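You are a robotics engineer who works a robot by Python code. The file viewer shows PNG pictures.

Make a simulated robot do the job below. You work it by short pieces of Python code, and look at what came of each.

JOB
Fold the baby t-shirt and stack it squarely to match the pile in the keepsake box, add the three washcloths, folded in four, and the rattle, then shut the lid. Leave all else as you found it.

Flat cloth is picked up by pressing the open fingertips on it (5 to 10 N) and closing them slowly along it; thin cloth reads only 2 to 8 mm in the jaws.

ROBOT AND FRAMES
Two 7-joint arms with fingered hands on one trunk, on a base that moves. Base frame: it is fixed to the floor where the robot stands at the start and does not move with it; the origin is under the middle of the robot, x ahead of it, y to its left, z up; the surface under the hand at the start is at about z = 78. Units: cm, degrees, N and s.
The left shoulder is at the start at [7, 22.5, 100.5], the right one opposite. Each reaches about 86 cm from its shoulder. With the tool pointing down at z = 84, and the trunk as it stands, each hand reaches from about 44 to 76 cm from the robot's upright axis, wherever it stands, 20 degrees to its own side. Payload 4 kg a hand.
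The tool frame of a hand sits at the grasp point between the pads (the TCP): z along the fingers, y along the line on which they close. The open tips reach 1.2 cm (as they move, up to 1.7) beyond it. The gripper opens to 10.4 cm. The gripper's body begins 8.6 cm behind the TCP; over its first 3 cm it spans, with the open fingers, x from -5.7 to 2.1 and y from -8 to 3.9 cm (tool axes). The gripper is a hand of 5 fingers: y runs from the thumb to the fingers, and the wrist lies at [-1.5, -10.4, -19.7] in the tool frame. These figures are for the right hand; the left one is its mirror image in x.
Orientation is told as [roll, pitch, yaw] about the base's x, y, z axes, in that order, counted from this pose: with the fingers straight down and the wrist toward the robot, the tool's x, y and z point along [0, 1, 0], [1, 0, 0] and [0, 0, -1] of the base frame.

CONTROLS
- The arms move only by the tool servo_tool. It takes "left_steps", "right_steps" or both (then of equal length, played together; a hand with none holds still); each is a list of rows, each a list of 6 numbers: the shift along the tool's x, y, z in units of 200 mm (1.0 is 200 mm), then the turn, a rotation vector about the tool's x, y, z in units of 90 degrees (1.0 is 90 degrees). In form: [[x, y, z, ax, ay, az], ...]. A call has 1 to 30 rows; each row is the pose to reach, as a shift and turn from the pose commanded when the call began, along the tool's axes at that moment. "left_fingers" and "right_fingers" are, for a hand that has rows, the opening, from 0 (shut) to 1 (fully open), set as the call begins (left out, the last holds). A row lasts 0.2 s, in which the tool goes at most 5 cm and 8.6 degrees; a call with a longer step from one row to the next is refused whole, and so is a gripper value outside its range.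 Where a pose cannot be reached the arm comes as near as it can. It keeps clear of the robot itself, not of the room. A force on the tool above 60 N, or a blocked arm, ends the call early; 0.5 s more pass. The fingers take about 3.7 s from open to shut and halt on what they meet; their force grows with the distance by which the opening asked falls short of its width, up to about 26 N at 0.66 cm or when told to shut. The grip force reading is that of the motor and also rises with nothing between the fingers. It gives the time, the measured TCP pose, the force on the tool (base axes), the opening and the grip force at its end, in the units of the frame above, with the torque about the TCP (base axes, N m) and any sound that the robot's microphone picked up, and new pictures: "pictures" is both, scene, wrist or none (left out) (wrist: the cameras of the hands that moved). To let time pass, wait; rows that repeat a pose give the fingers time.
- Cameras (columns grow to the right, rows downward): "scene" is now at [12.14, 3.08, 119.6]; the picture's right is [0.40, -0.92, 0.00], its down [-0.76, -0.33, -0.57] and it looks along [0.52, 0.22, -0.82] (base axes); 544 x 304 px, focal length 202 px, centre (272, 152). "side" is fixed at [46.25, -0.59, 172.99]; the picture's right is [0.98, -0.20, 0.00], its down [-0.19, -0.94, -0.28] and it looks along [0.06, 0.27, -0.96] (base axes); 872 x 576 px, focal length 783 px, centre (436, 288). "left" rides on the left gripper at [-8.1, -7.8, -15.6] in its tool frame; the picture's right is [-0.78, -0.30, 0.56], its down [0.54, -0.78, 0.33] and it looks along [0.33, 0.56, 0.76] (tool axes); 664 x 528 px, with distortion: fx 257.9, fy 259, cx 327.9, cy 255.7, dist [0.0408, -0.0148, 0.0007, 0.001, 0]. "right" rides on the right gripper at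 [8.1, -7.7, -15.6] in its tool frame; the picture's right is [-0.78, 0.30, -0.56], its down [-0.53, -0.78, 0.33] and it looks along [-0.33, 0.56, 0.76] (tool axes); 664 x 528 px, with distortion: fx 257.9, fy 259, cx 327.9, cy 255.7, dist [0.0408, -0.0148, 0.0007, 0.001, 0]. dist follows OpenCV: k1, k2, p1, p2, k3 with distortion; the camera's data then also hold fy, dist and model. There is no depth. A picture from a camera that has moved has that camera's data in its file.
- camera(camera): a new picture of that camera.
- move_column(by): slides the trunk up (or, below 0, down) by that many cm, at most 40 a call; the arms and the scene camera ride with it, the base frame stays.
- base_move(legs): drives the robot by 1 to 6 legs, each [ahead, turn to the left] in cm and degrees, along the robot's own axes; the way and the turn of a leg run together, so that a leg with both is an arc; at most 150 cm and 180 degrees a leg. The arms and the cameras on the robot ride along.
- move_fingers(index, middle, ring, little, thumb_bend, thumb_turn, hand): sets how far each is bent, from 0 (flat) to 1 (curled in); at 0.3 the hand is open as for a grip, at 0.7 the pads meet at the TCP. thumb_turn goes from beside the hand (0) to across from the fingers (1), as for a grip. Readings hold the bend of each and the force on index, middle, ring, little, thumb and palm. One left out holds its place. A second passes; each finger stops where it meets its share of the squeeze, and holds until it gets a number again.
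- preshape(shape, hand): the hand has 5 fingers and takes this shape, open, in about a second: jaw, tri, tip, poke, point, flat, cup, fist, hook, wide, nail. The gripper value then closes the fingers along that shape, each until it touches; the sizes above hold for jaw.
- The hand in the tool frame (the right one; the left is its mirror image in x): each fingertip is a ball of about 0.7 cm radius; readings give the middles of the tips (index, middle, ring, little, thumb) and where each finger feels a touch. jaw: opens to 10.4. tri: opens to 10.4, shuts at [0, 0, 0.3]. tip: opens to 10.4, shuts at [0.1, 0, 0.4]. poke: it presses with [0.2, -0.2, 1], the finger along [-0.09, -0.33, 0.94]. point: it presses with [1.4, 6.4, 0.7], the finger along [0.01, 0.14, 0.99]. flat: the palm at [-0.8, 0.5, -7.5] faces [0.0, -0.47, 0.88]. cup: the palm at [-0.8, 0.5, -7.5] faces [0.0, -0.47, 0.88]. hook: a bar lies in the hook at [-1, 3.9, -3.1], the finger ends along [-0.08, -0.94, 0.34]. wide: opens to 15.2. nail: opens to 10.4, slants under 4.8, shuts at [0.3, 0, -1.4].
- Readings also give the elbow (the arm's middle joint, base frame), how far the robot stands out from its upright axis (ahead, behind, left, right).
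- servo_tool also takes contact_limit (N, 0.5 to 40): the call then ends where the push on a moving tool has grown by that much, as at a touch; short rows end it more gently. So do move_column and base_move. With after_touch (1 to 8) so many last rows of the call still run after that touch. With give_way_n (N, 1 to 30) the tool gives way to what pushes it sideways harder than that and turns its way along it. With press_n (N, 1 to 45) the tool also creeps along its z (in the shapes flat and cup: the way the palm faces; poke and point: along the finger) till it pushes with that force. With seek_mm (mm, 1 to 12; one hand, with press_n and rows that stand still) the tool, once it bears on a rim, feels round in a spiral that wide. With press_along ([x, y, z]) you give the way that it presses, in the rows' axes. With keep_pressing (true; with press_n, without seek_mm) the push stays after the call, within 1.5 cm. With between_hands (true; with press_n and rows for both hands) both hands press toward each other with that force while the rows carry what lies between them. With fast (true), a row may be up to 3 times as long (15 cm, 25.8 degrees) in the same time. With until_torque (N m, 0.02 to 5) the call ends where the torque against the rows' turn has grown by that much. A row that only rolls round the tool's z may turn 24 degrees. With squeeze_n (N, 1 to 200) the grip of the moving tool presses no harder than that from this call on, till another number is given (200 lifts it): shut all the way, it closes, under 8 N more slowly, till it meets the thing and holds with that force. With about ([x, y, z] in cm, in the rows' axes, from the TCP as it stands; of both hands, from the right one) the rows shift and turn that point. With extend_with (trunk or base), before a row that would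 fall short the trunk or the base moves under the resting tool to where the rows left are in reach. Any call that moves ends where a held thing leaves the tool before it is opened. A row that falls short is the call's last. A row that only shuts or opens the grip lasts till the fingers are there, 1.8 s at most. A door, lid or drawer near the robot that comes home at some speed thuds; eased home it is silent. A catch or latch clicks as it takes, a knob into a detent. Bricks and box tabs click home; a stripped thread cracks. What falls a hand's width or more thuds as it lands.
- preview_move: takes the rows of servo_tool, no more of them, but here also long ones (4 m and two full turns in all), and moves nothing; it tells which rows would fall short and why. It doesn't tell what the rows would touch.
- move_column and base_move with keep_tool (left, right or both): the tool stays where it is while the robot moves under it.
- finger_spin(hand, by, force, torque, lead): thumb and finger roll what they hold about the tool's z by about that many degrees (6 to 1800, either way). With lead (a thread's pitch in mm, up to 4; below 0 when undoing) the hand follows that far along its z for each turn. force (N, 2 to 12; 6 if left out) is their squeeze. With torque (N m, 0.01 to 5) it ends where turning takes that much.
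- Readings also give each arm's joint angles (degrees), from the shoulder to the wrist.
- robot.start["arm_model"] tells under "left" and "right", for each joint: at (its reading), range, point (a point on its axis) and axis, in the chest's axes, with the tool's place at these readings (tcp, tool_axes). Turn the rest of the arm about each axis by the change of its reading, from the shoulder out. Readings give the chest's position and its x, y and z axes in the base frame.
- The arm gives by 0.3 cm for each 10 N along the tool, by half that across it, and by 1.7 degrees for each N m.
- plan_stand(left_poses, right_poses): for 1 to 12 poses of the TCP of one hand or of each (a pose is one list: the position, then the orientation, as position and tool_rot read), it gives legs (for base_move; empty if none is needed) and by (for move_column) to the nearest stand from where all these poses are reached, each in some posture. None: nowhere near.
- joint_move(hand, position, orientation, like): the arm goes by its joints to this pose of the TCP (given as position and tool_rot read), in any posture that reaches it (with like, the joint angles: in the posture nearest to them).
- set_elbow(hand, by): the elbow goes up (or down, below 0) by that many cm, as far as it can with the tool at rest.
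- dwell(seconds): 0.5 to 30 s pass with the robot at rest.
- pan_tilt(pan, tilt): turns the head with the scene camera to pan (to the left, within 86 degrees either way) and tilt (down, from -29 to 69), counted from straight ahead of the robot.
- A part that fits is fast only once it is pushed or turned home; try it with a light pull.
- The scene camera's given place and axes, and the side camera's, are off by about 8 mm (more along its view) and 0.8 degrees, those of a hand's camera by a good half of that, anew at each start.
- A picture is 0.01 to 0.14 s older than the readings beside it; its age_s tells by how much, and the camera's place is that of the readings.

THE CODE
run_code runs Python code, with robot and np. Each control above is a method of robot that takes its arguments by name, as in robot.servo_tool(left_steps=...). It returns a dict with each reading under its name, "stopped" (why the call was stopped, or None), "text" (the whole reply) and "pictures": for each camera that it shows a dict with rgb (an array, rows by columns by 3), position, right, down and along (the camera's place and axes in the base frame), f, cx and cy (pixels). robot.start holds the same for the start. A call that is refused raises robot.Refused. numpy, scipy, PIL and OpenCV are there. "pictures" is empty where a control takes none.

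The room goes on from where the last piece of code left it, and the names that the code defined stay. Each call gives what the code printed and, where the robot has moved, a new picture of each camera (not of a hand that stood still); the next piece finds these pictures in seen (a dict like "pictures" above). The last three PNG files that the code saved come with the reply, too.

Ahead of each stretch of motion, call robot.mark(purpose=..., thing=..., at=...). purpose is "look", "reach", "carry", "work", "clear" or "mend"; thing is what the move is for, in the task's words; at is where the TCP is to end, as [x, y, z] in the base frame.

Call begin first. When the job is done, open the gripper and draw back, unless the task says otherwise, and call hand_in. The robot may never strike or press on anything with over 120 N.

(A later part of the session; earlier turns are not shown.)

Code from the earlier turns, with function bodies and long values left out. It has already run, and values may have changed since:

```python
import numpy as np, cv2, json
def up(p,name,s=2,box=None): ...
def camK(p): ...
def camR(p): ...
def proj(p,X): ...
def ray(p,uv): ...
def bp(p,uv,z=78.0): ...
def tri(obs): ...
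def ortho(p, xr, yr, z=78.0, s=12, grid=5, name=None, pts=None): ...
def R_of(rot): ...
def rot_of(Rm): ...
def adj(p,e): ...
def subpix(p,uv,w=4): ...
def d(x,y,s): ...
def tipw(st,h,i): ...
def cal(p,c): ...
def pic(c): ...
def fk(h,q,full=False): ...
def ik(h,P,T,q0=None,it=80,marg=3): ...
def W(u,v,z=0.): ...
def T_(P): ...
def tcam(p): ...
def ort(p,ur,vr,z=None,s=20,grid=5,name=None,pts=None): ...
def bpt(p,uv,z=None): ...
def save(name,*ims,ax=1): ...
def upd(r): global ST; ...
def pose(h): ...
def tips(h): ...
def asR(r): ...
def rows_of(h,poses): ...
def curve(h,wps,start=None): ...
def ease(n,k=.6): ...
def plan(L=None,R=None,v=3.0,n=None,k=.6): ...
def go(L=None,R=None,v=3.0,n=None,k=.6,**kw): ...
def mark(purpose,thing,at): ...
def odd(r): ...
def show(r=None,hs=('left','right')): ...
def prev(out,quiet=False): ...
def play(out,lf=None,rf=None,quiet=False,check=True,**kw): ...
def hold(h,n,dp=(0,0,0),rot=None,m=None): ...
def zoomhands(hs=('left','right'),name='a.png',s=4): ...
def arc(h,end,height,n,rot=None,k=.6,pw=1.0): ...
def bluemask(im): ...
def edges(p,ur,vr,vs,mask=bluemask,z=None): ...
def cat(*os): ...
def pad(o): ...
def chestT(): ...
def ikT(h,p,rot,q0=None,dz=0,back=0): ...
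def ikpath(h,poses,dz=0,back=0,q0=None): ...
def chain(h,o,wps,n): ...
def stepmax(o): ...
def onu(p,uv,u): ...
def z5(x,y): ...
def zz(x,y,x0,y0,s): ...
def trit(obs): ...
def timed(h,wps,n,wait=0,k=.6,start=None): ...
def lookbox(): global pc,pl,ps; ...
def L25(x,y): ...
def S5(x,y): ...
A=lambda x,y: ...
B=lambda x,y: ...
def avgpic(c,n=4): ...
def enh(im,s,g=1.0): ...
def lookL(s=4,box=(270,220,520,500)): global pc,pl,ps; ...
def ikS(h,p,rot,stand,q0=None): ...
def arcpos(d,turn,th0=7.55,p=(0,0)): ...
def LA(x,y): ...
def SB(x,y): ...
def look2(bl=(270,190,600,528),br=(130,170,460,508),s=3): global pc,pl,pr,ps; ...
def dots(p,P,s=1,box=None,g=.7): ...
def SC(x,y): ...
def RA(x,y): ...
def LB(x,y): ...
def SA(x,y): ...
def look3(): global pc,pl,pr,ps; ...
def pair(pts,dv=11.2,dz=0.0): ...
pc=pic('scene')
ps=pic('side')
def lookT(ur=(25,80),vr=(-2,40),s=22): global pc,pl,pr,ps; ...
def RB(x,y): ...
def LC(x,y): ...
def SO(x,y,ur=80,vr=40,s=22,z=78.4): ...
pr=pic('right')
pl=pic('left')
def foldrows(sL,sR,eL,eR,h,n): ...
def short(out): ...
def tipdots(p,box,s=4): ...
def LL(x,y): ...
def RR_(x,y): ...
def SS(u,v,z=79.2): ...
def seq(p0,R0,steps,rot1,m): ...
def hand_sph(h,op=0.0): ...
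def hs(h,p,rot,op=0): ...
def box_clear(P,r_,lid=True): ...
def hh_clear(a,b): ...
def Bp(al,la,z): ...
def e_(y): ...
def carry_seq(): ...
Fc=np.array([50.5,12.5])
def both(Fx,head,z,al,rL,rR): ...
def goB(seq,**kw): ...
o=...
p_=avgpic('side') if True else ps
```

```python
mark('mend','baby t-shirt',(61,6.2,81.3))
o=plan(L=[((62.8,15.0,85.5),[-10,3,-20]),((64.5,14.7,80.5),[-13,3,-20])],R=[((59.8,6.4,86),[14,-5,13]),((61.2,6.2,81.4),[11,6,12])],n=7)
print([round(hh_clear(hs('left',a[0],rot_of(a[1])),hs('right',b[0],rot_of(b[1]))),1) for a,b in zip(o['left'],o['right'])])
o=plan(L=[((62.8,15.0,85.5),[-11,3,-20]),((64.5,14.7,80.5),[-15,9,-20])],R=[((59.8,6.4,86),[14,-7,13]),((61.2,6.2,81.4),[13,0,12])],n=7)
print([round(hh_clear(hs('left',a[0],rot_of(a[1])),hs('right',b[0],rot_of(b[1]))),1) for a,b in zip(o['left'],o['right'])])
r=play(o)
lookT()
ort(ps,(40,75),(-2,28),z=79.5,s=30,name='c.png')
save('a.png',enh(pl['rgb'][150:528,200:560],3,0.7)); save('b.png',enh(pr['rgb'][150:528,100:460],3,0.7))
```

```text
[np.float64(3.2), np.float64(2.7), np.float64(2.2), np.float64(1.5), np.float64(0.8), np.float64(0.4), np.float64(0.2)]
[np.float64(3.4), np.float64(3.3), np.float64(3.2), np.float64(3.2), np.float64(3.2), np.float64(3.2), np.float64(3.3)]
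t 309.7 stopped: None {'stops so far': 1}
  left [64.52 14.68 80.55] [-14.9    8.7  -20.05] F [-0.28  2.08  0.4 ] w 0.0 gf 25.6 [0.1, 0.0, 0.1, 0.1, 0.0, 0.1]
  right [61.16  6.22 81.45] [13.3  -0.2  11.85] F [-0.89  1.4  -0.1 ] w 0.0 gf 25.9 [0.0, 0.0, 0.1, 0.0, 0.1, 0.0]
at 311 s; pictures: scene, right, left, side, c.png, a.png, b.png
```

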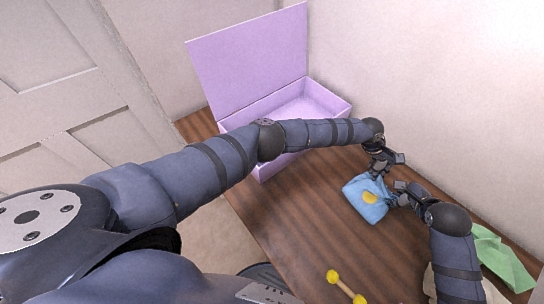

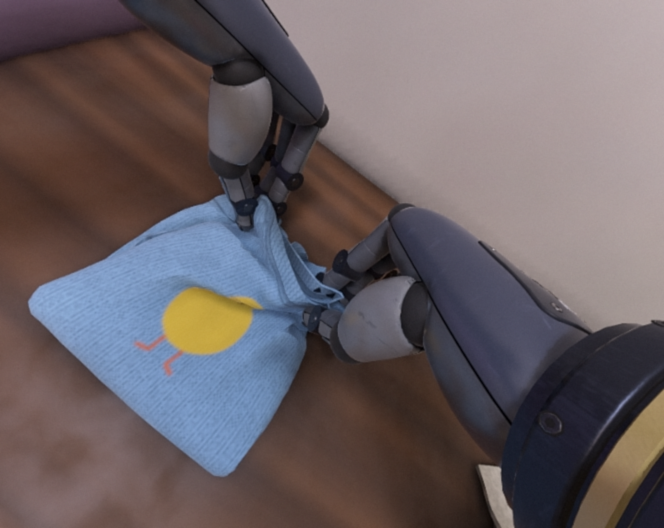

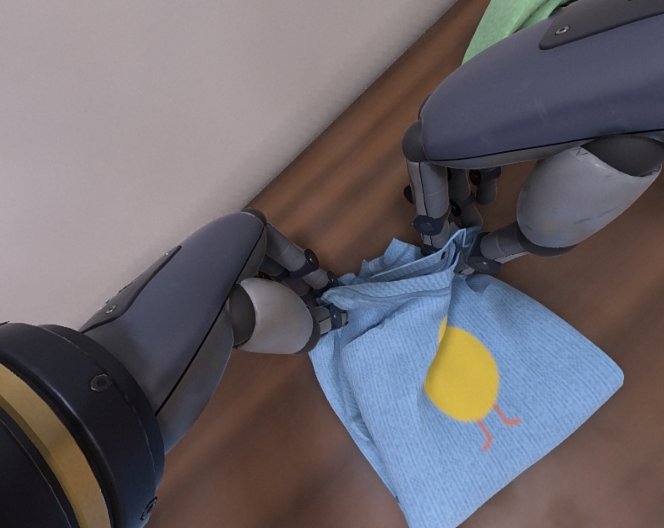

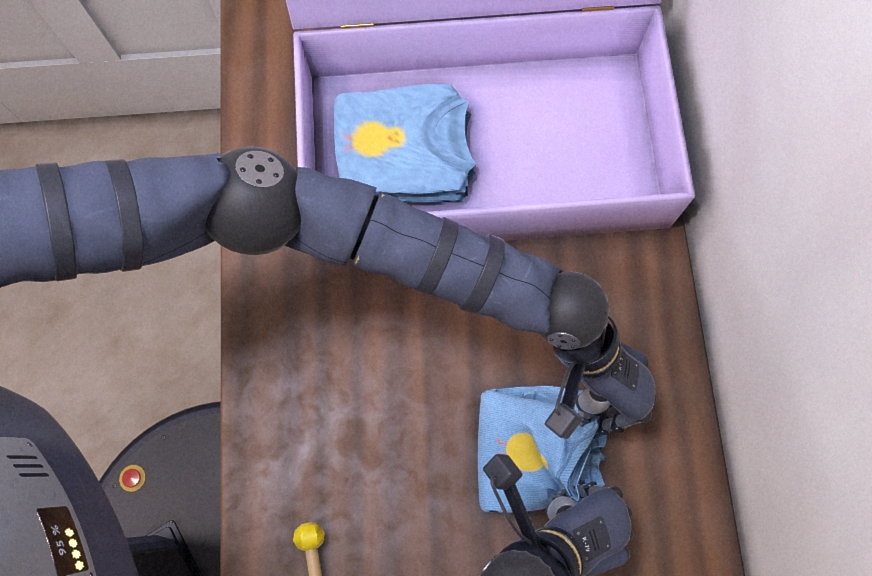

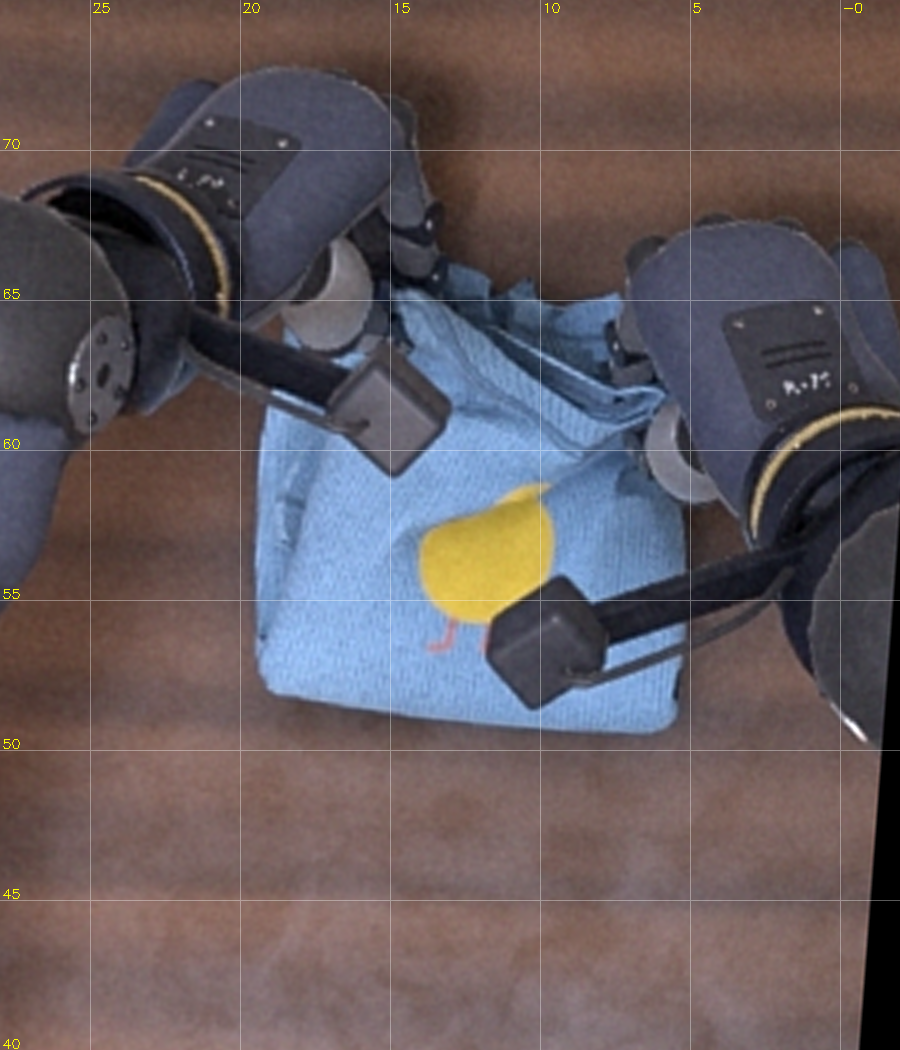

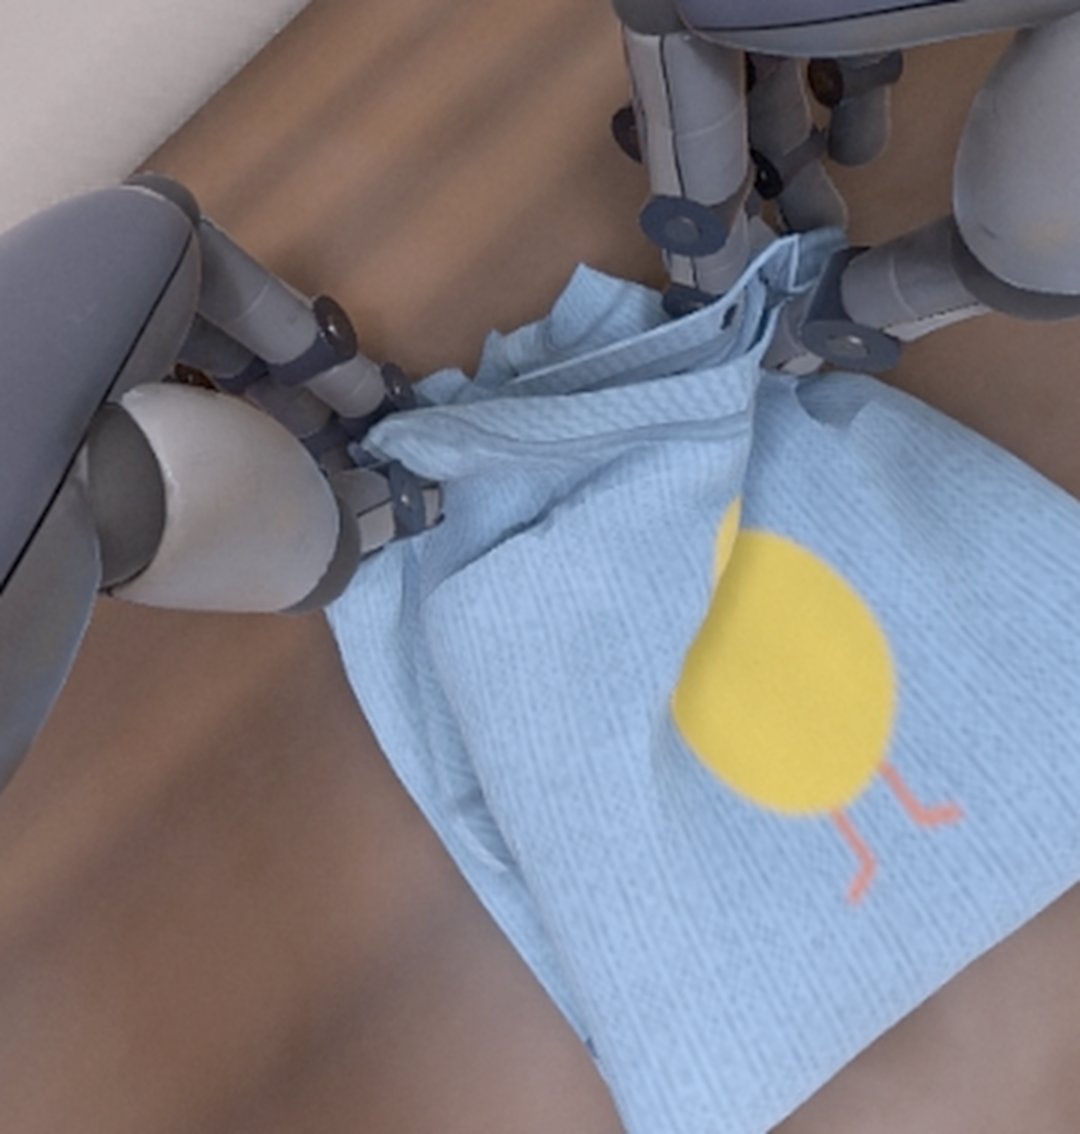

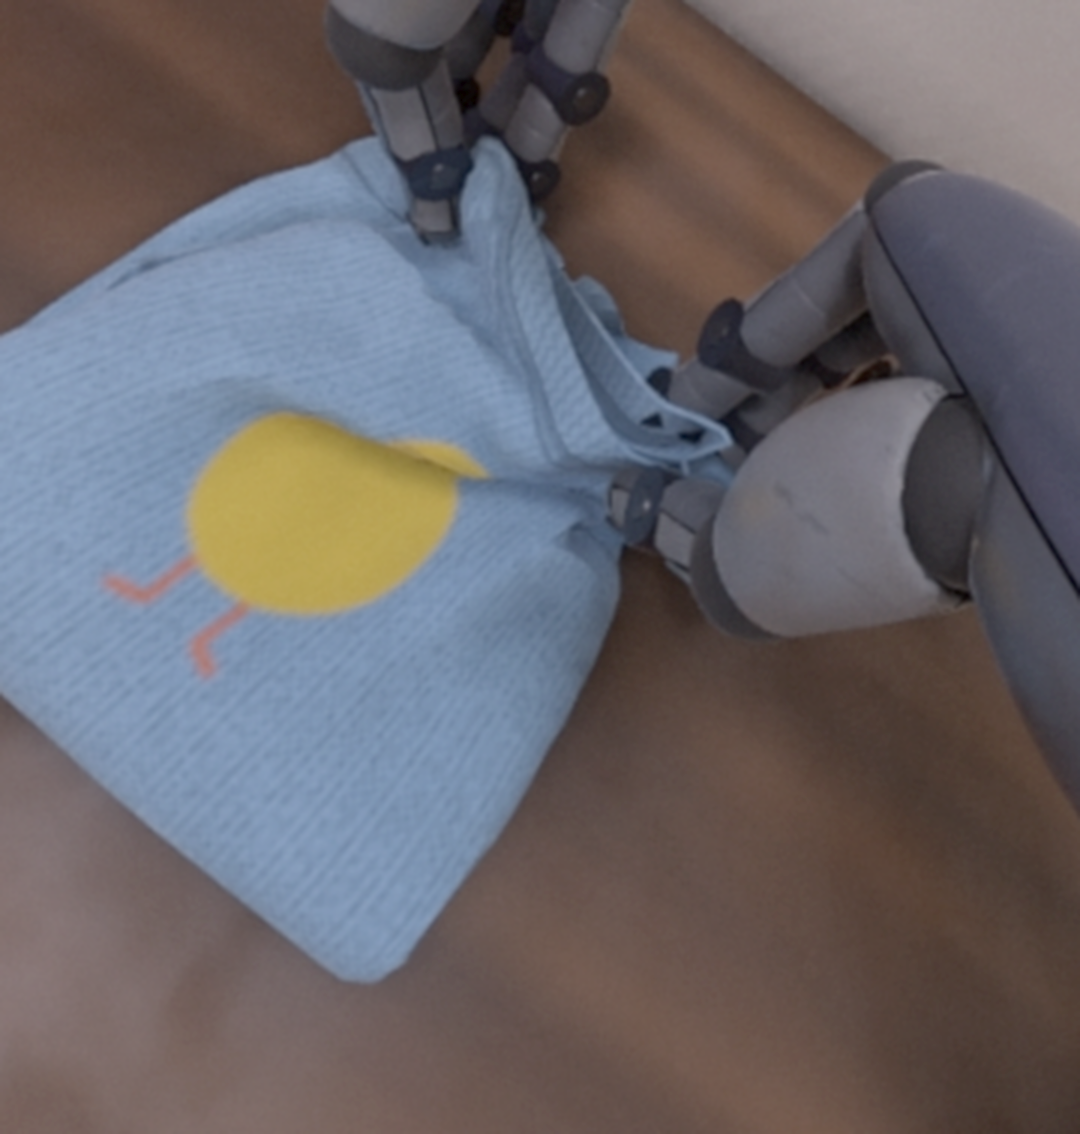

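```python
thR=np.array([61.2,8.2,80.0])
for rl in ([-15,9,-18],[-15,-10,-16],[-18,14,-14],[-12,-14,-14]):
  for rr in ([12,5,10],[9,6,10],[15,4,10]):
    oR=thR+3.2*e_(rr[2])
    print(rl,rr,round(hh_clear(hs('left',(65.1,16.3,80.4),rl),hs('right',oR,rr,.48)),1),round(hh_clear(hs('left',(65.1,16.3,80.4),rl),hs('right',thR+.7*e_(10),rr,0)),1))
ort(pl,(45,70),(0,24),z=78.8,s=36,name='a.png')
```

```text
[-15, 9, -18] [12, 5, 10] -0.9 1.2
[-15, 9, -18] [9, 6, 10] -1.5 0.7
[-15, 9, -18] [15, 4, 10] -0.1 1.8
[-15, -10, -16] [12, 5, 10] 1.4 0.5
[-15, -10, -16] [9, 6, 10] 0.8 -0.3
[-15, -10, -16] [15, 4, 10] 2.0 1.4
[-18, 14, -14] [12, 5, 10] 0.8 3.1
[-18, 14, -14] [9, 6, 10] 0.3 2.7
[-18, 14, -14] [15, 4, 10] 1.4 3.6
[-12, -14, -14] [12, 5, 10] 2.1 0.7
[-12, -14, -14] [9, 6, 10] 1.8 0.1
[-12, -14, -14] [15, 4, 10] 2.5 1.3
at 311 s; pictures: a.png
```

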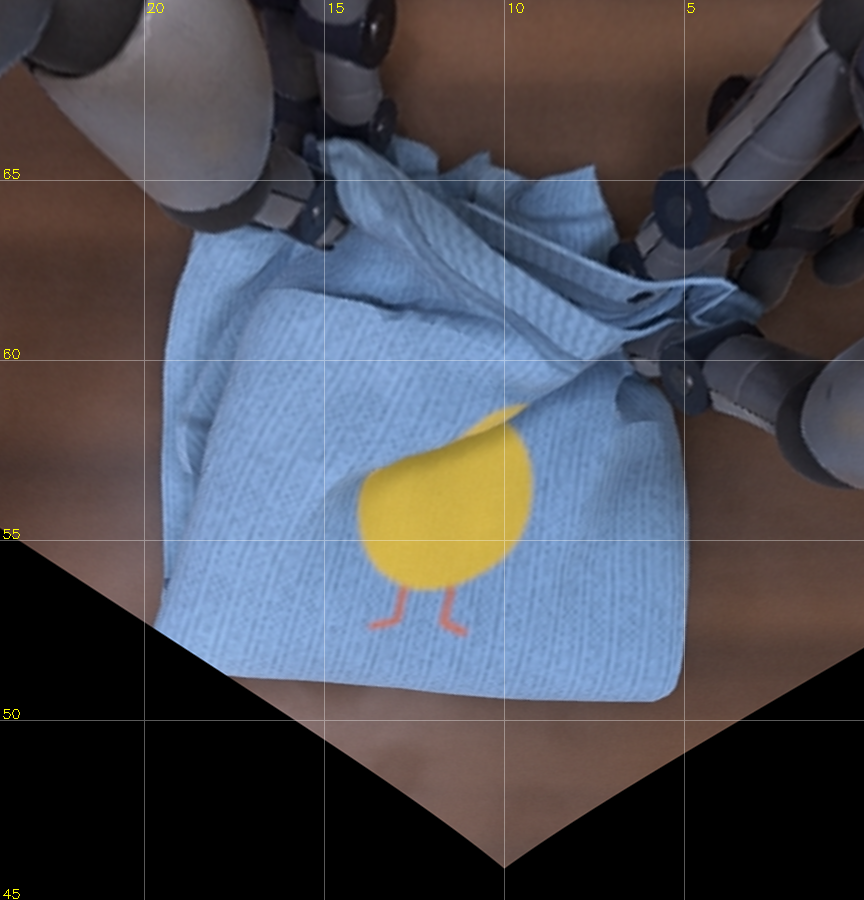

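```python
mark('mend','baby t-shirt',(64.3,8.7,81))
rl=[-18,13,-14]; rr=[12,5,10]
o=plan(L=[((65.0,16.3,80.7),rl)],R=[((62.7,7.8,81.3),[13,2,11])],n=4)
r=play(o,quiet=True)
oR=thR+3.2*e_(10)
r=play({'right':hold('right',9,oR+[0,0,1.2]-pose('right')[0],rot=rr,m=8)},rf=0.48)
print(tips('left').round(1)); print(tips('right').round(1))
lookT()
ort(ps,(40,75),(-2,28),z=79.5,s=30,name='c.png')
save('a.png',enh(pl['rgb'][150:528,200:560],3,0.7)); save('b.png',enh(pr['rgb'][150:528,100:460],3,0.7))
```

```text
t 314.4 stopped: None {'stops so far': 1}
  right [64.43  8.68 81.17] [12.    4.6  10.25] F [ 0.06  0.31 -0.5 ] w 4.96 gf 0.1 [0.0, 0.0, 0.1, 0.0, 0.0, 0.1]
[[65.4 15.3 80.2]
 [65.3 17.  79.9]
 [65.5 18.8 79.8]
 [66.3 20.5 80.4]
 [64.2 16.2 80.5]]
[[67.5  9.9 80.7]
 [67.7  8.3 80.3]
 [68.   6.6 80.3]
 [68.6  4.9 81.2]
 [61.2  8.2 81.2]]
at 315 s; pictures: scene, right, left, side, c.png, a.png, b.png
```

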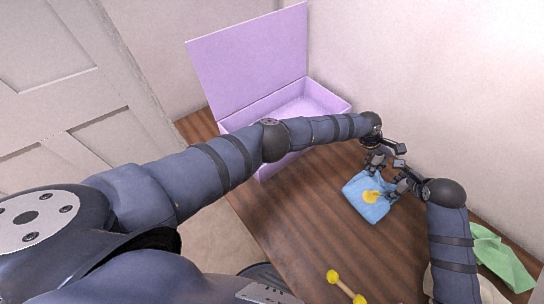

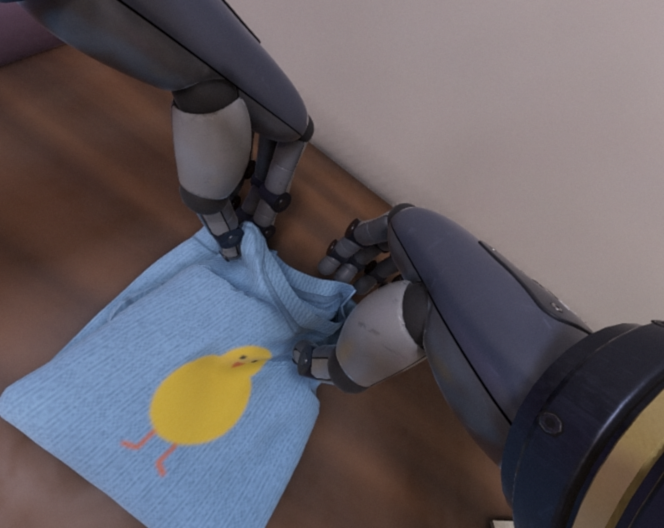

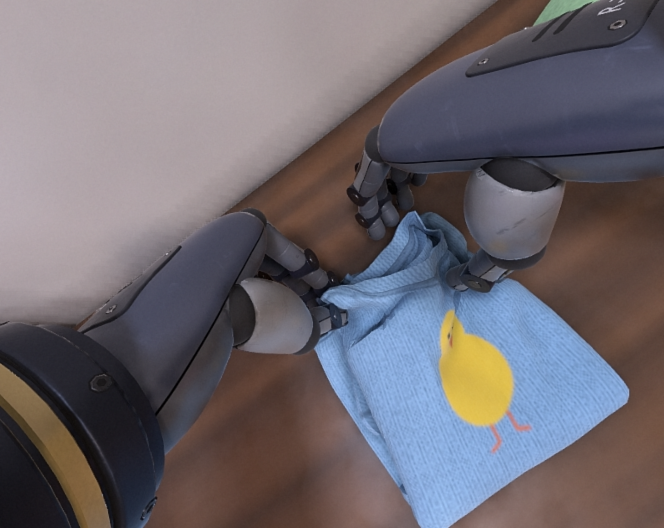

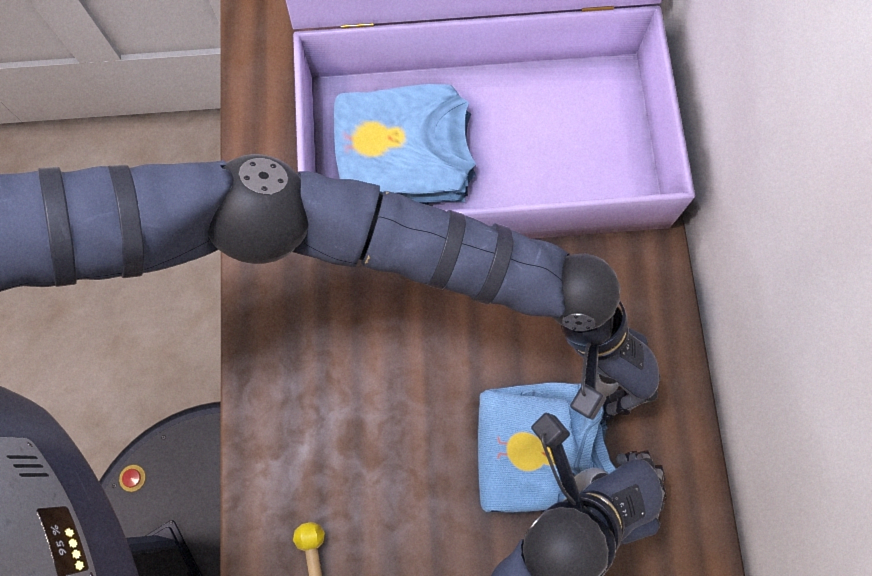

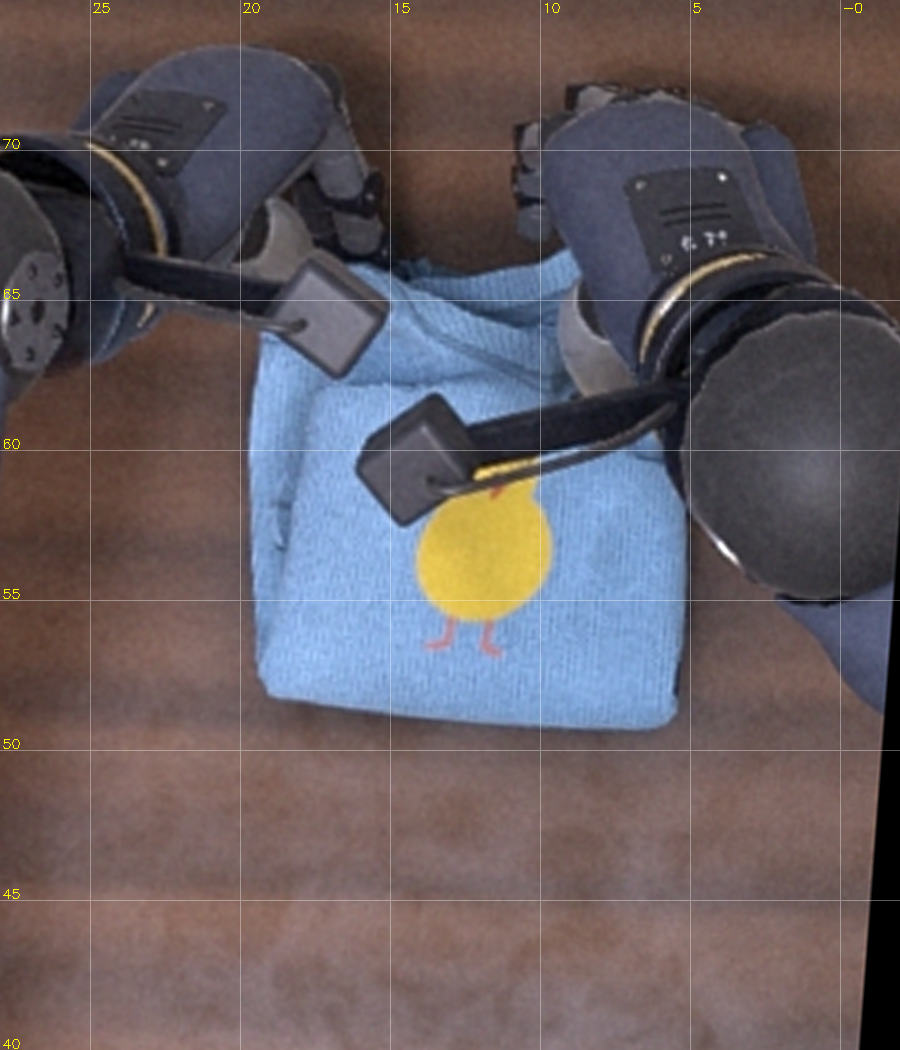

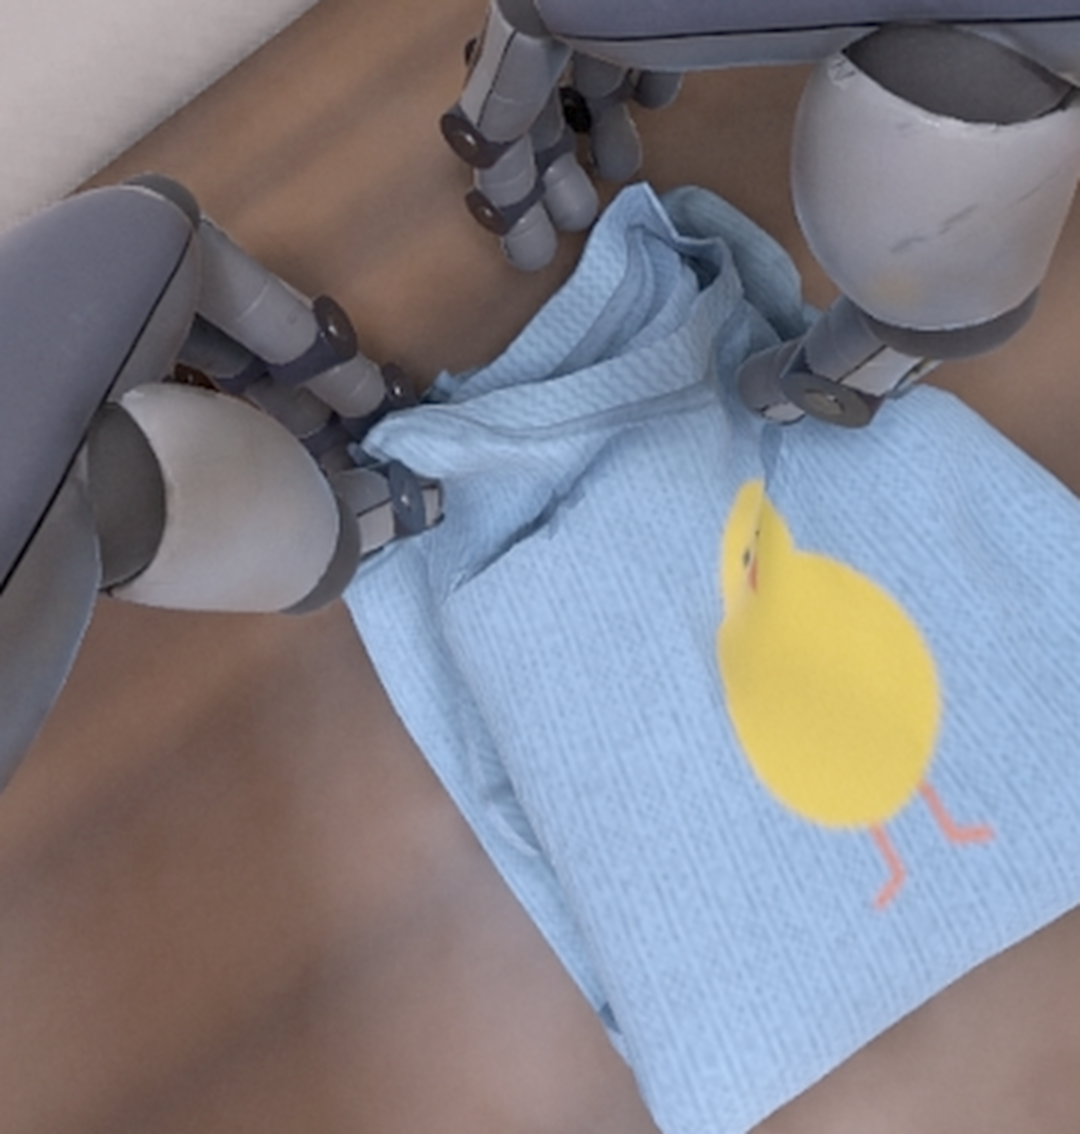

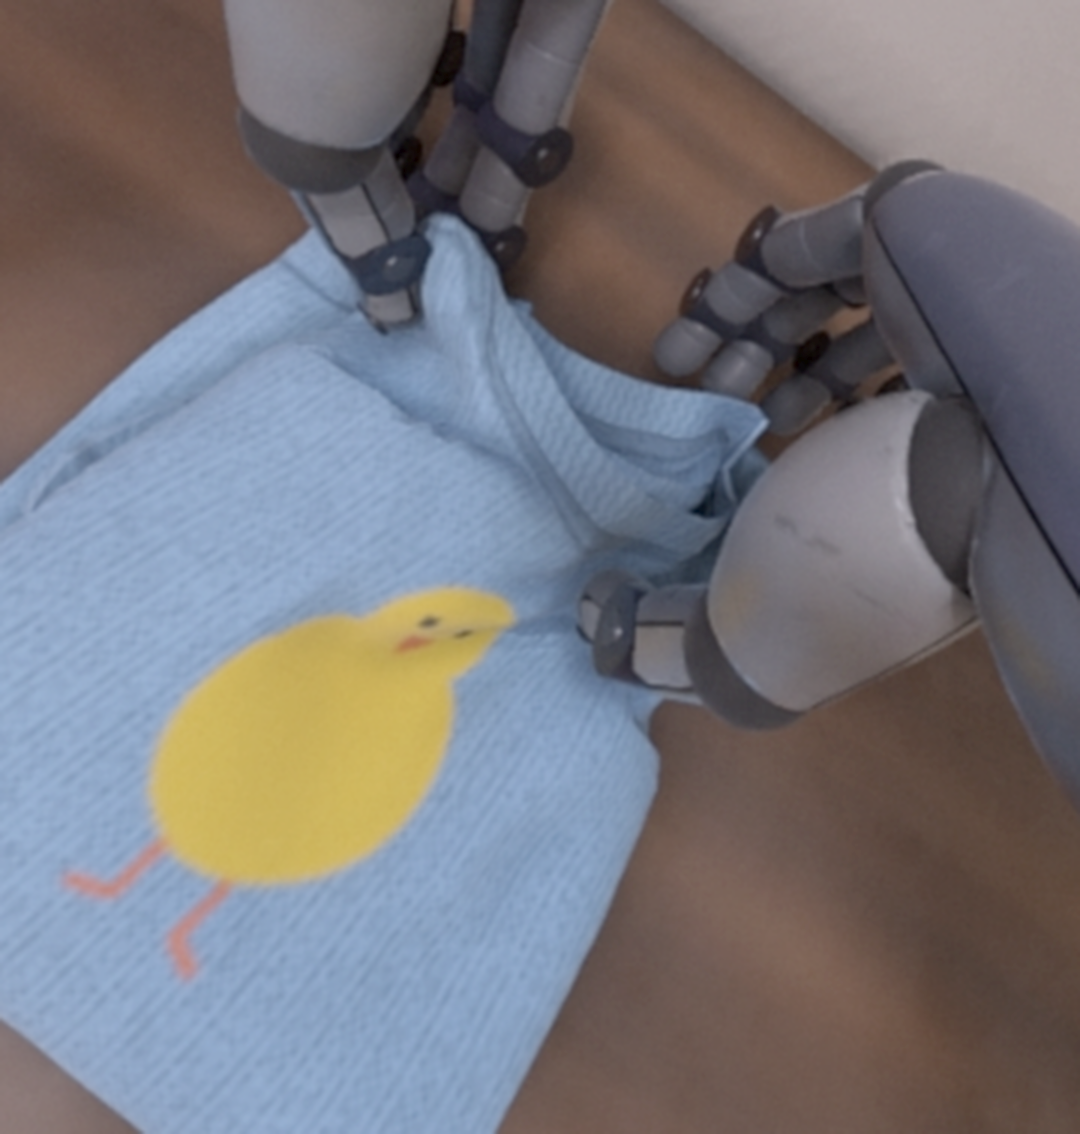

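```python
mark('mend','baby t-shirt',(61.8,8.3,79.6))
r=play({'right':hold('right',2,(-0.1,0.05,-1.1),rot=[10.5,6,10])},quiet=True)
r=play({'right':hold('right',4)},press_n=7,check=False)
print(tips('right').round(1))
r=play({'right':hold('right',13,(*(-2.5*e_(10))[:2],-0.3),m=9)},rf=0,check=False)
print(tips('right').round(1))
lookT()
ort(ps,(40,75),(-2,28),z=79.5,s=30,name='c.png')
save('a.png',enh(pl['rgb'][150:528,200:560],3,0.7)); save('b.png',enh(pr['rgb'][150:528,100:460],3,0.7))
```

```text
t 316.7 stopped: None {'stops so far': 1}
  right [64.34  8.9  79.7 ] [10.4   5.8  10.05] F [0.8  0.81 5.7 ] w 5.02 gf 0.0 [0.1, 5.9, 0.0, 0.0, 0.0, 0.0]
[[67.4 10.1 79.1]
 [67.6  8.4 78.9]
 [67.9  6.8 78.8]
 [68.5  5.1 79.8]
 [61.1  8.4 79.8]]
t 319.7 stopped: None {'stops so far': 1}
  right [61.79  8.49 79.6 ] [10.7   6.1  10.05] F [ 0.03 -1.    9.6 ] w 0.0 gf 26.0 [0.1, 0.1, 0.0, 0.1, 0.0, 0.1]
[[62.1  9.3 79.1]
 [62.8  7.6 78.9]
 [62.2  5.8 79.1]
 [62.8  4.3 80. ]
 [60.7  8.5 79.4]]
at 320 s; pictures: scene, right, side, c.png, a.png, b.png
```

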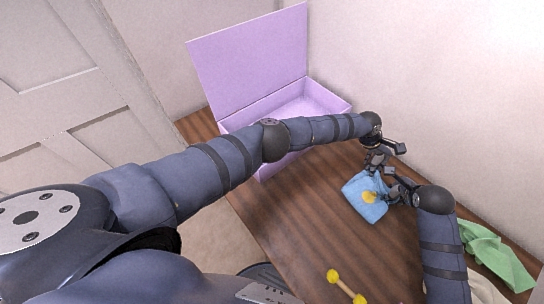

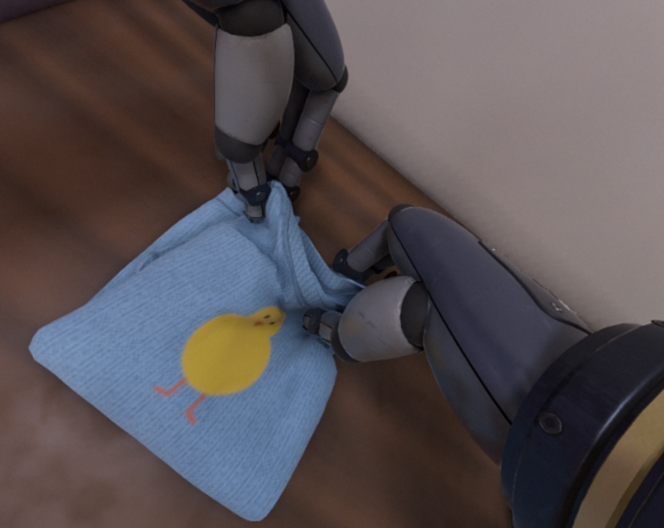

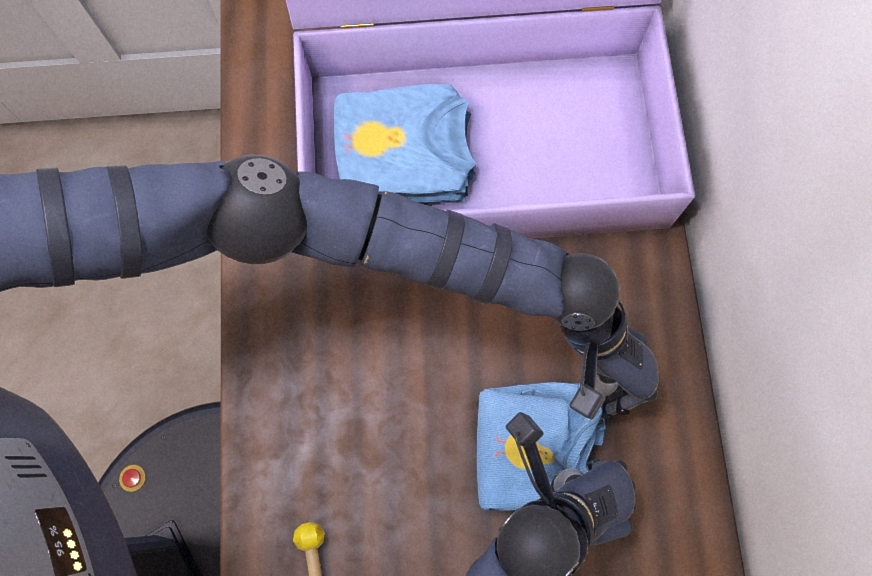

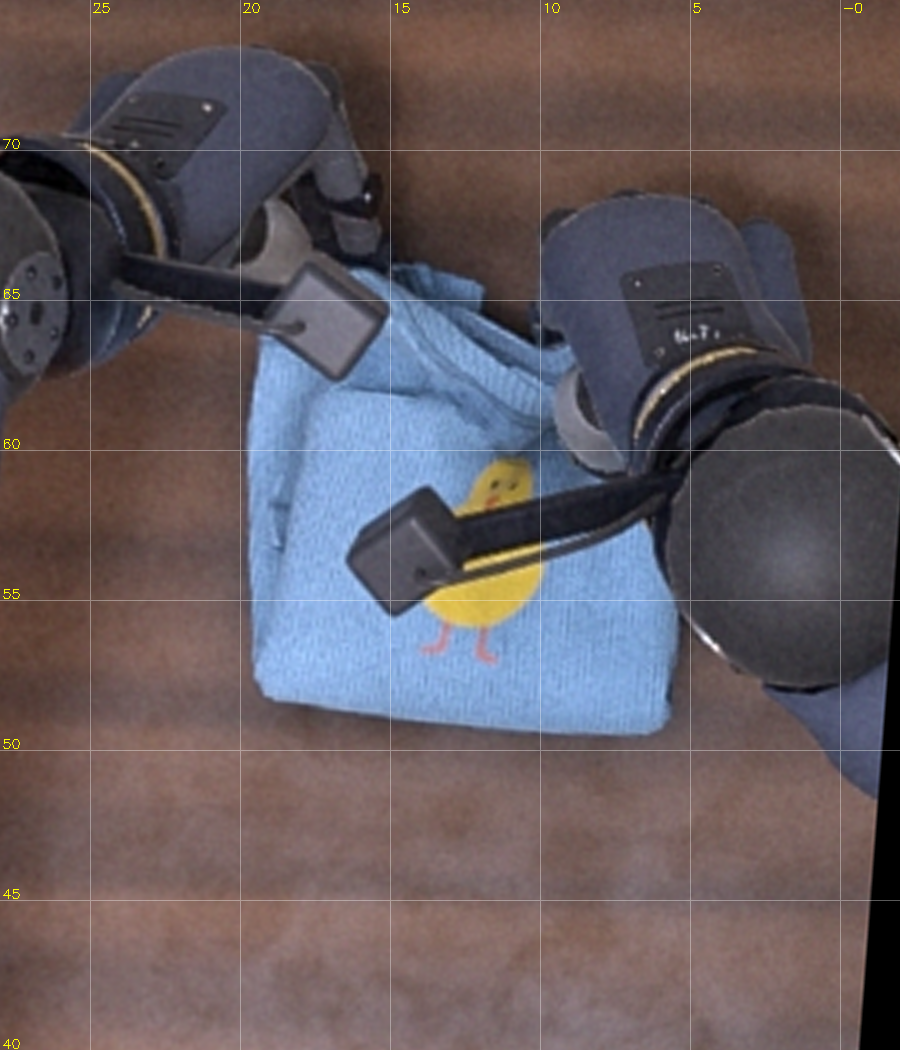

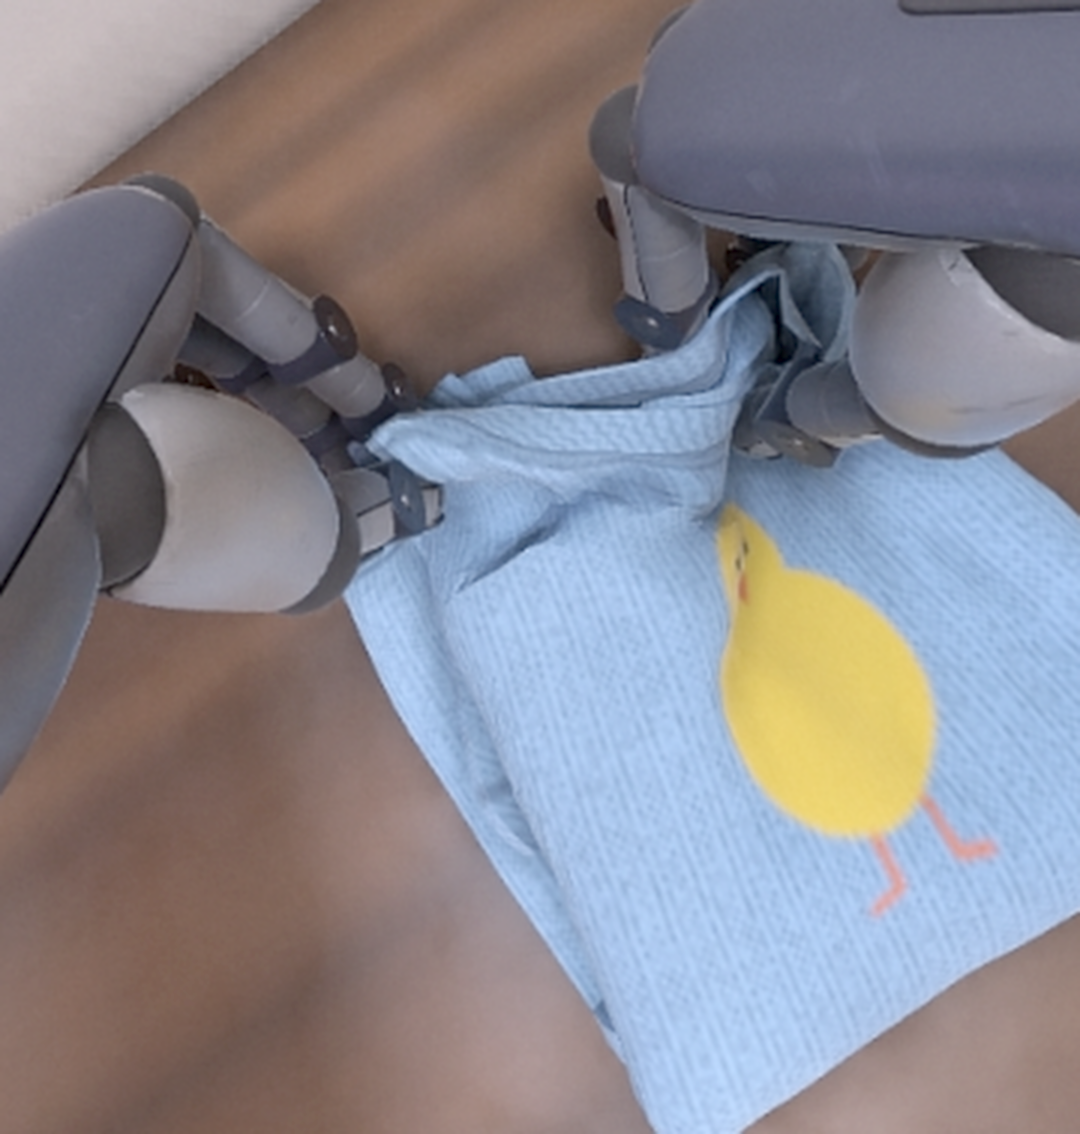

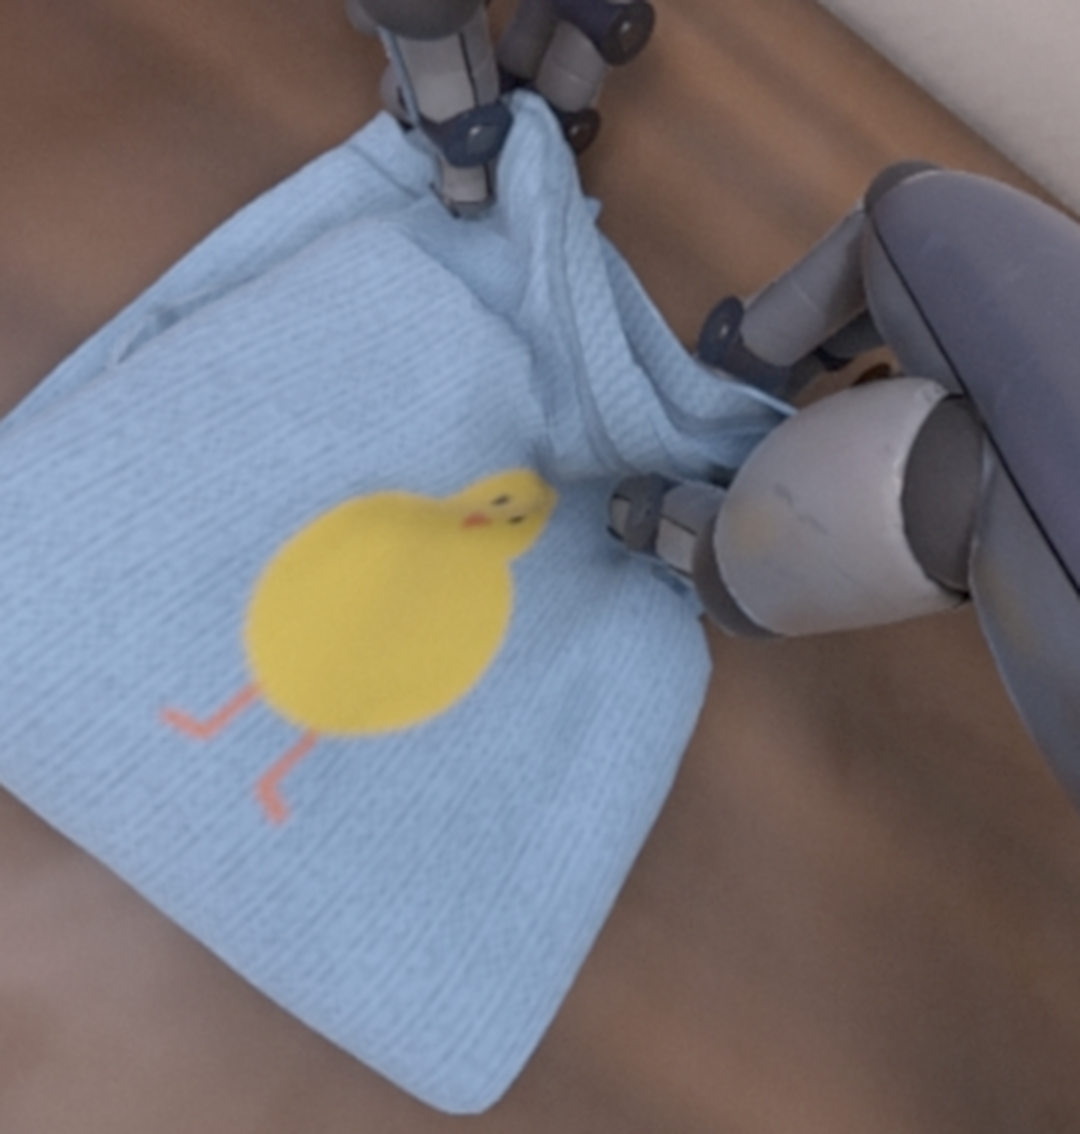

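```python
LLn,LRn,latL,latR=13.5,10.9,4.55,-3.7
def bothP(Fx,z0,head,phi,rL,rR):
    t=np.radians(head); a=np.array([np.cos(t),np.sin(t)]); n=np.array([-np.sin(t),np.cos(t)]); c=np.array(Fx,float); f=np.radians(phi)
    rL=[rL[0],rL[1],rL[2]+head]; rR=[rR[0],rR[1],rR[2]+head]
    return (np.array([*(c+LLn*np.cos(f)*a+latL*n),z0+LLn*np.sin(f)]),rL),(np.array([*(c+LRn*np.cos(f)*a+latR*n),z0+LRn*np.sin(f)]),rR)
def chk(o): print('hh',min(round(hh_clear(hs('left',a[0],rot_of(a[1])),hs('right',b[0],rot_of(b[1]))),1) for a,b in zip(o['left'],o['right'])),'box',[min(round(box_clear(*hs(h,a[0],rot_of(a[1]))),1) for a in o[h]) for h in o])
mark('carry','baby t-shirt',(50,56.7,83.8))
o=goB([bothP((51.1,12.6),80,-3,15,[-14,10,-11],[11,0,14]),bothP((51.6,12.7),80,-3,32,[-10,6,-11],[12,-7,15]),bothP((52.3,12.9),80,-3,50,[-7,1,-11],[13,-14,16])],n=8)
chk(o)
r=play(o)
lookT()
save('a.png',enh(pl['rgb'][150:528,200:560],3,0.7)); save('b.png',enh(ps['rgb'][360:540,450:650],6,0.8)); up(pc,'c.png',12,(335,140,415,235))
```

```text
hh 2.4 box [np.float64(8.4), np.float64(12.6)]
t 322.0 stopped: None {'stops so far': 1}
  left [61.26 16.99 90.3 ] [ -7.1    1.   -13.55] F [ 0.83  1.32 -1.4 ] w 0.0 gf 26.0 [0.0, 0.0, 0.0, 0.0, 0.0, 0.0]
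  right [59.    8.91 87.78] [ 12.9  -13.8   12.95] F [-0.24  1.08 -1.8 ] w 0.0 gf 25.9 [0.1, 0.0, 0.1, 0.0, 0.0, 0.1]
at 323 s; pictures: scene, right, left, side, a.png, b.png, c.png
```

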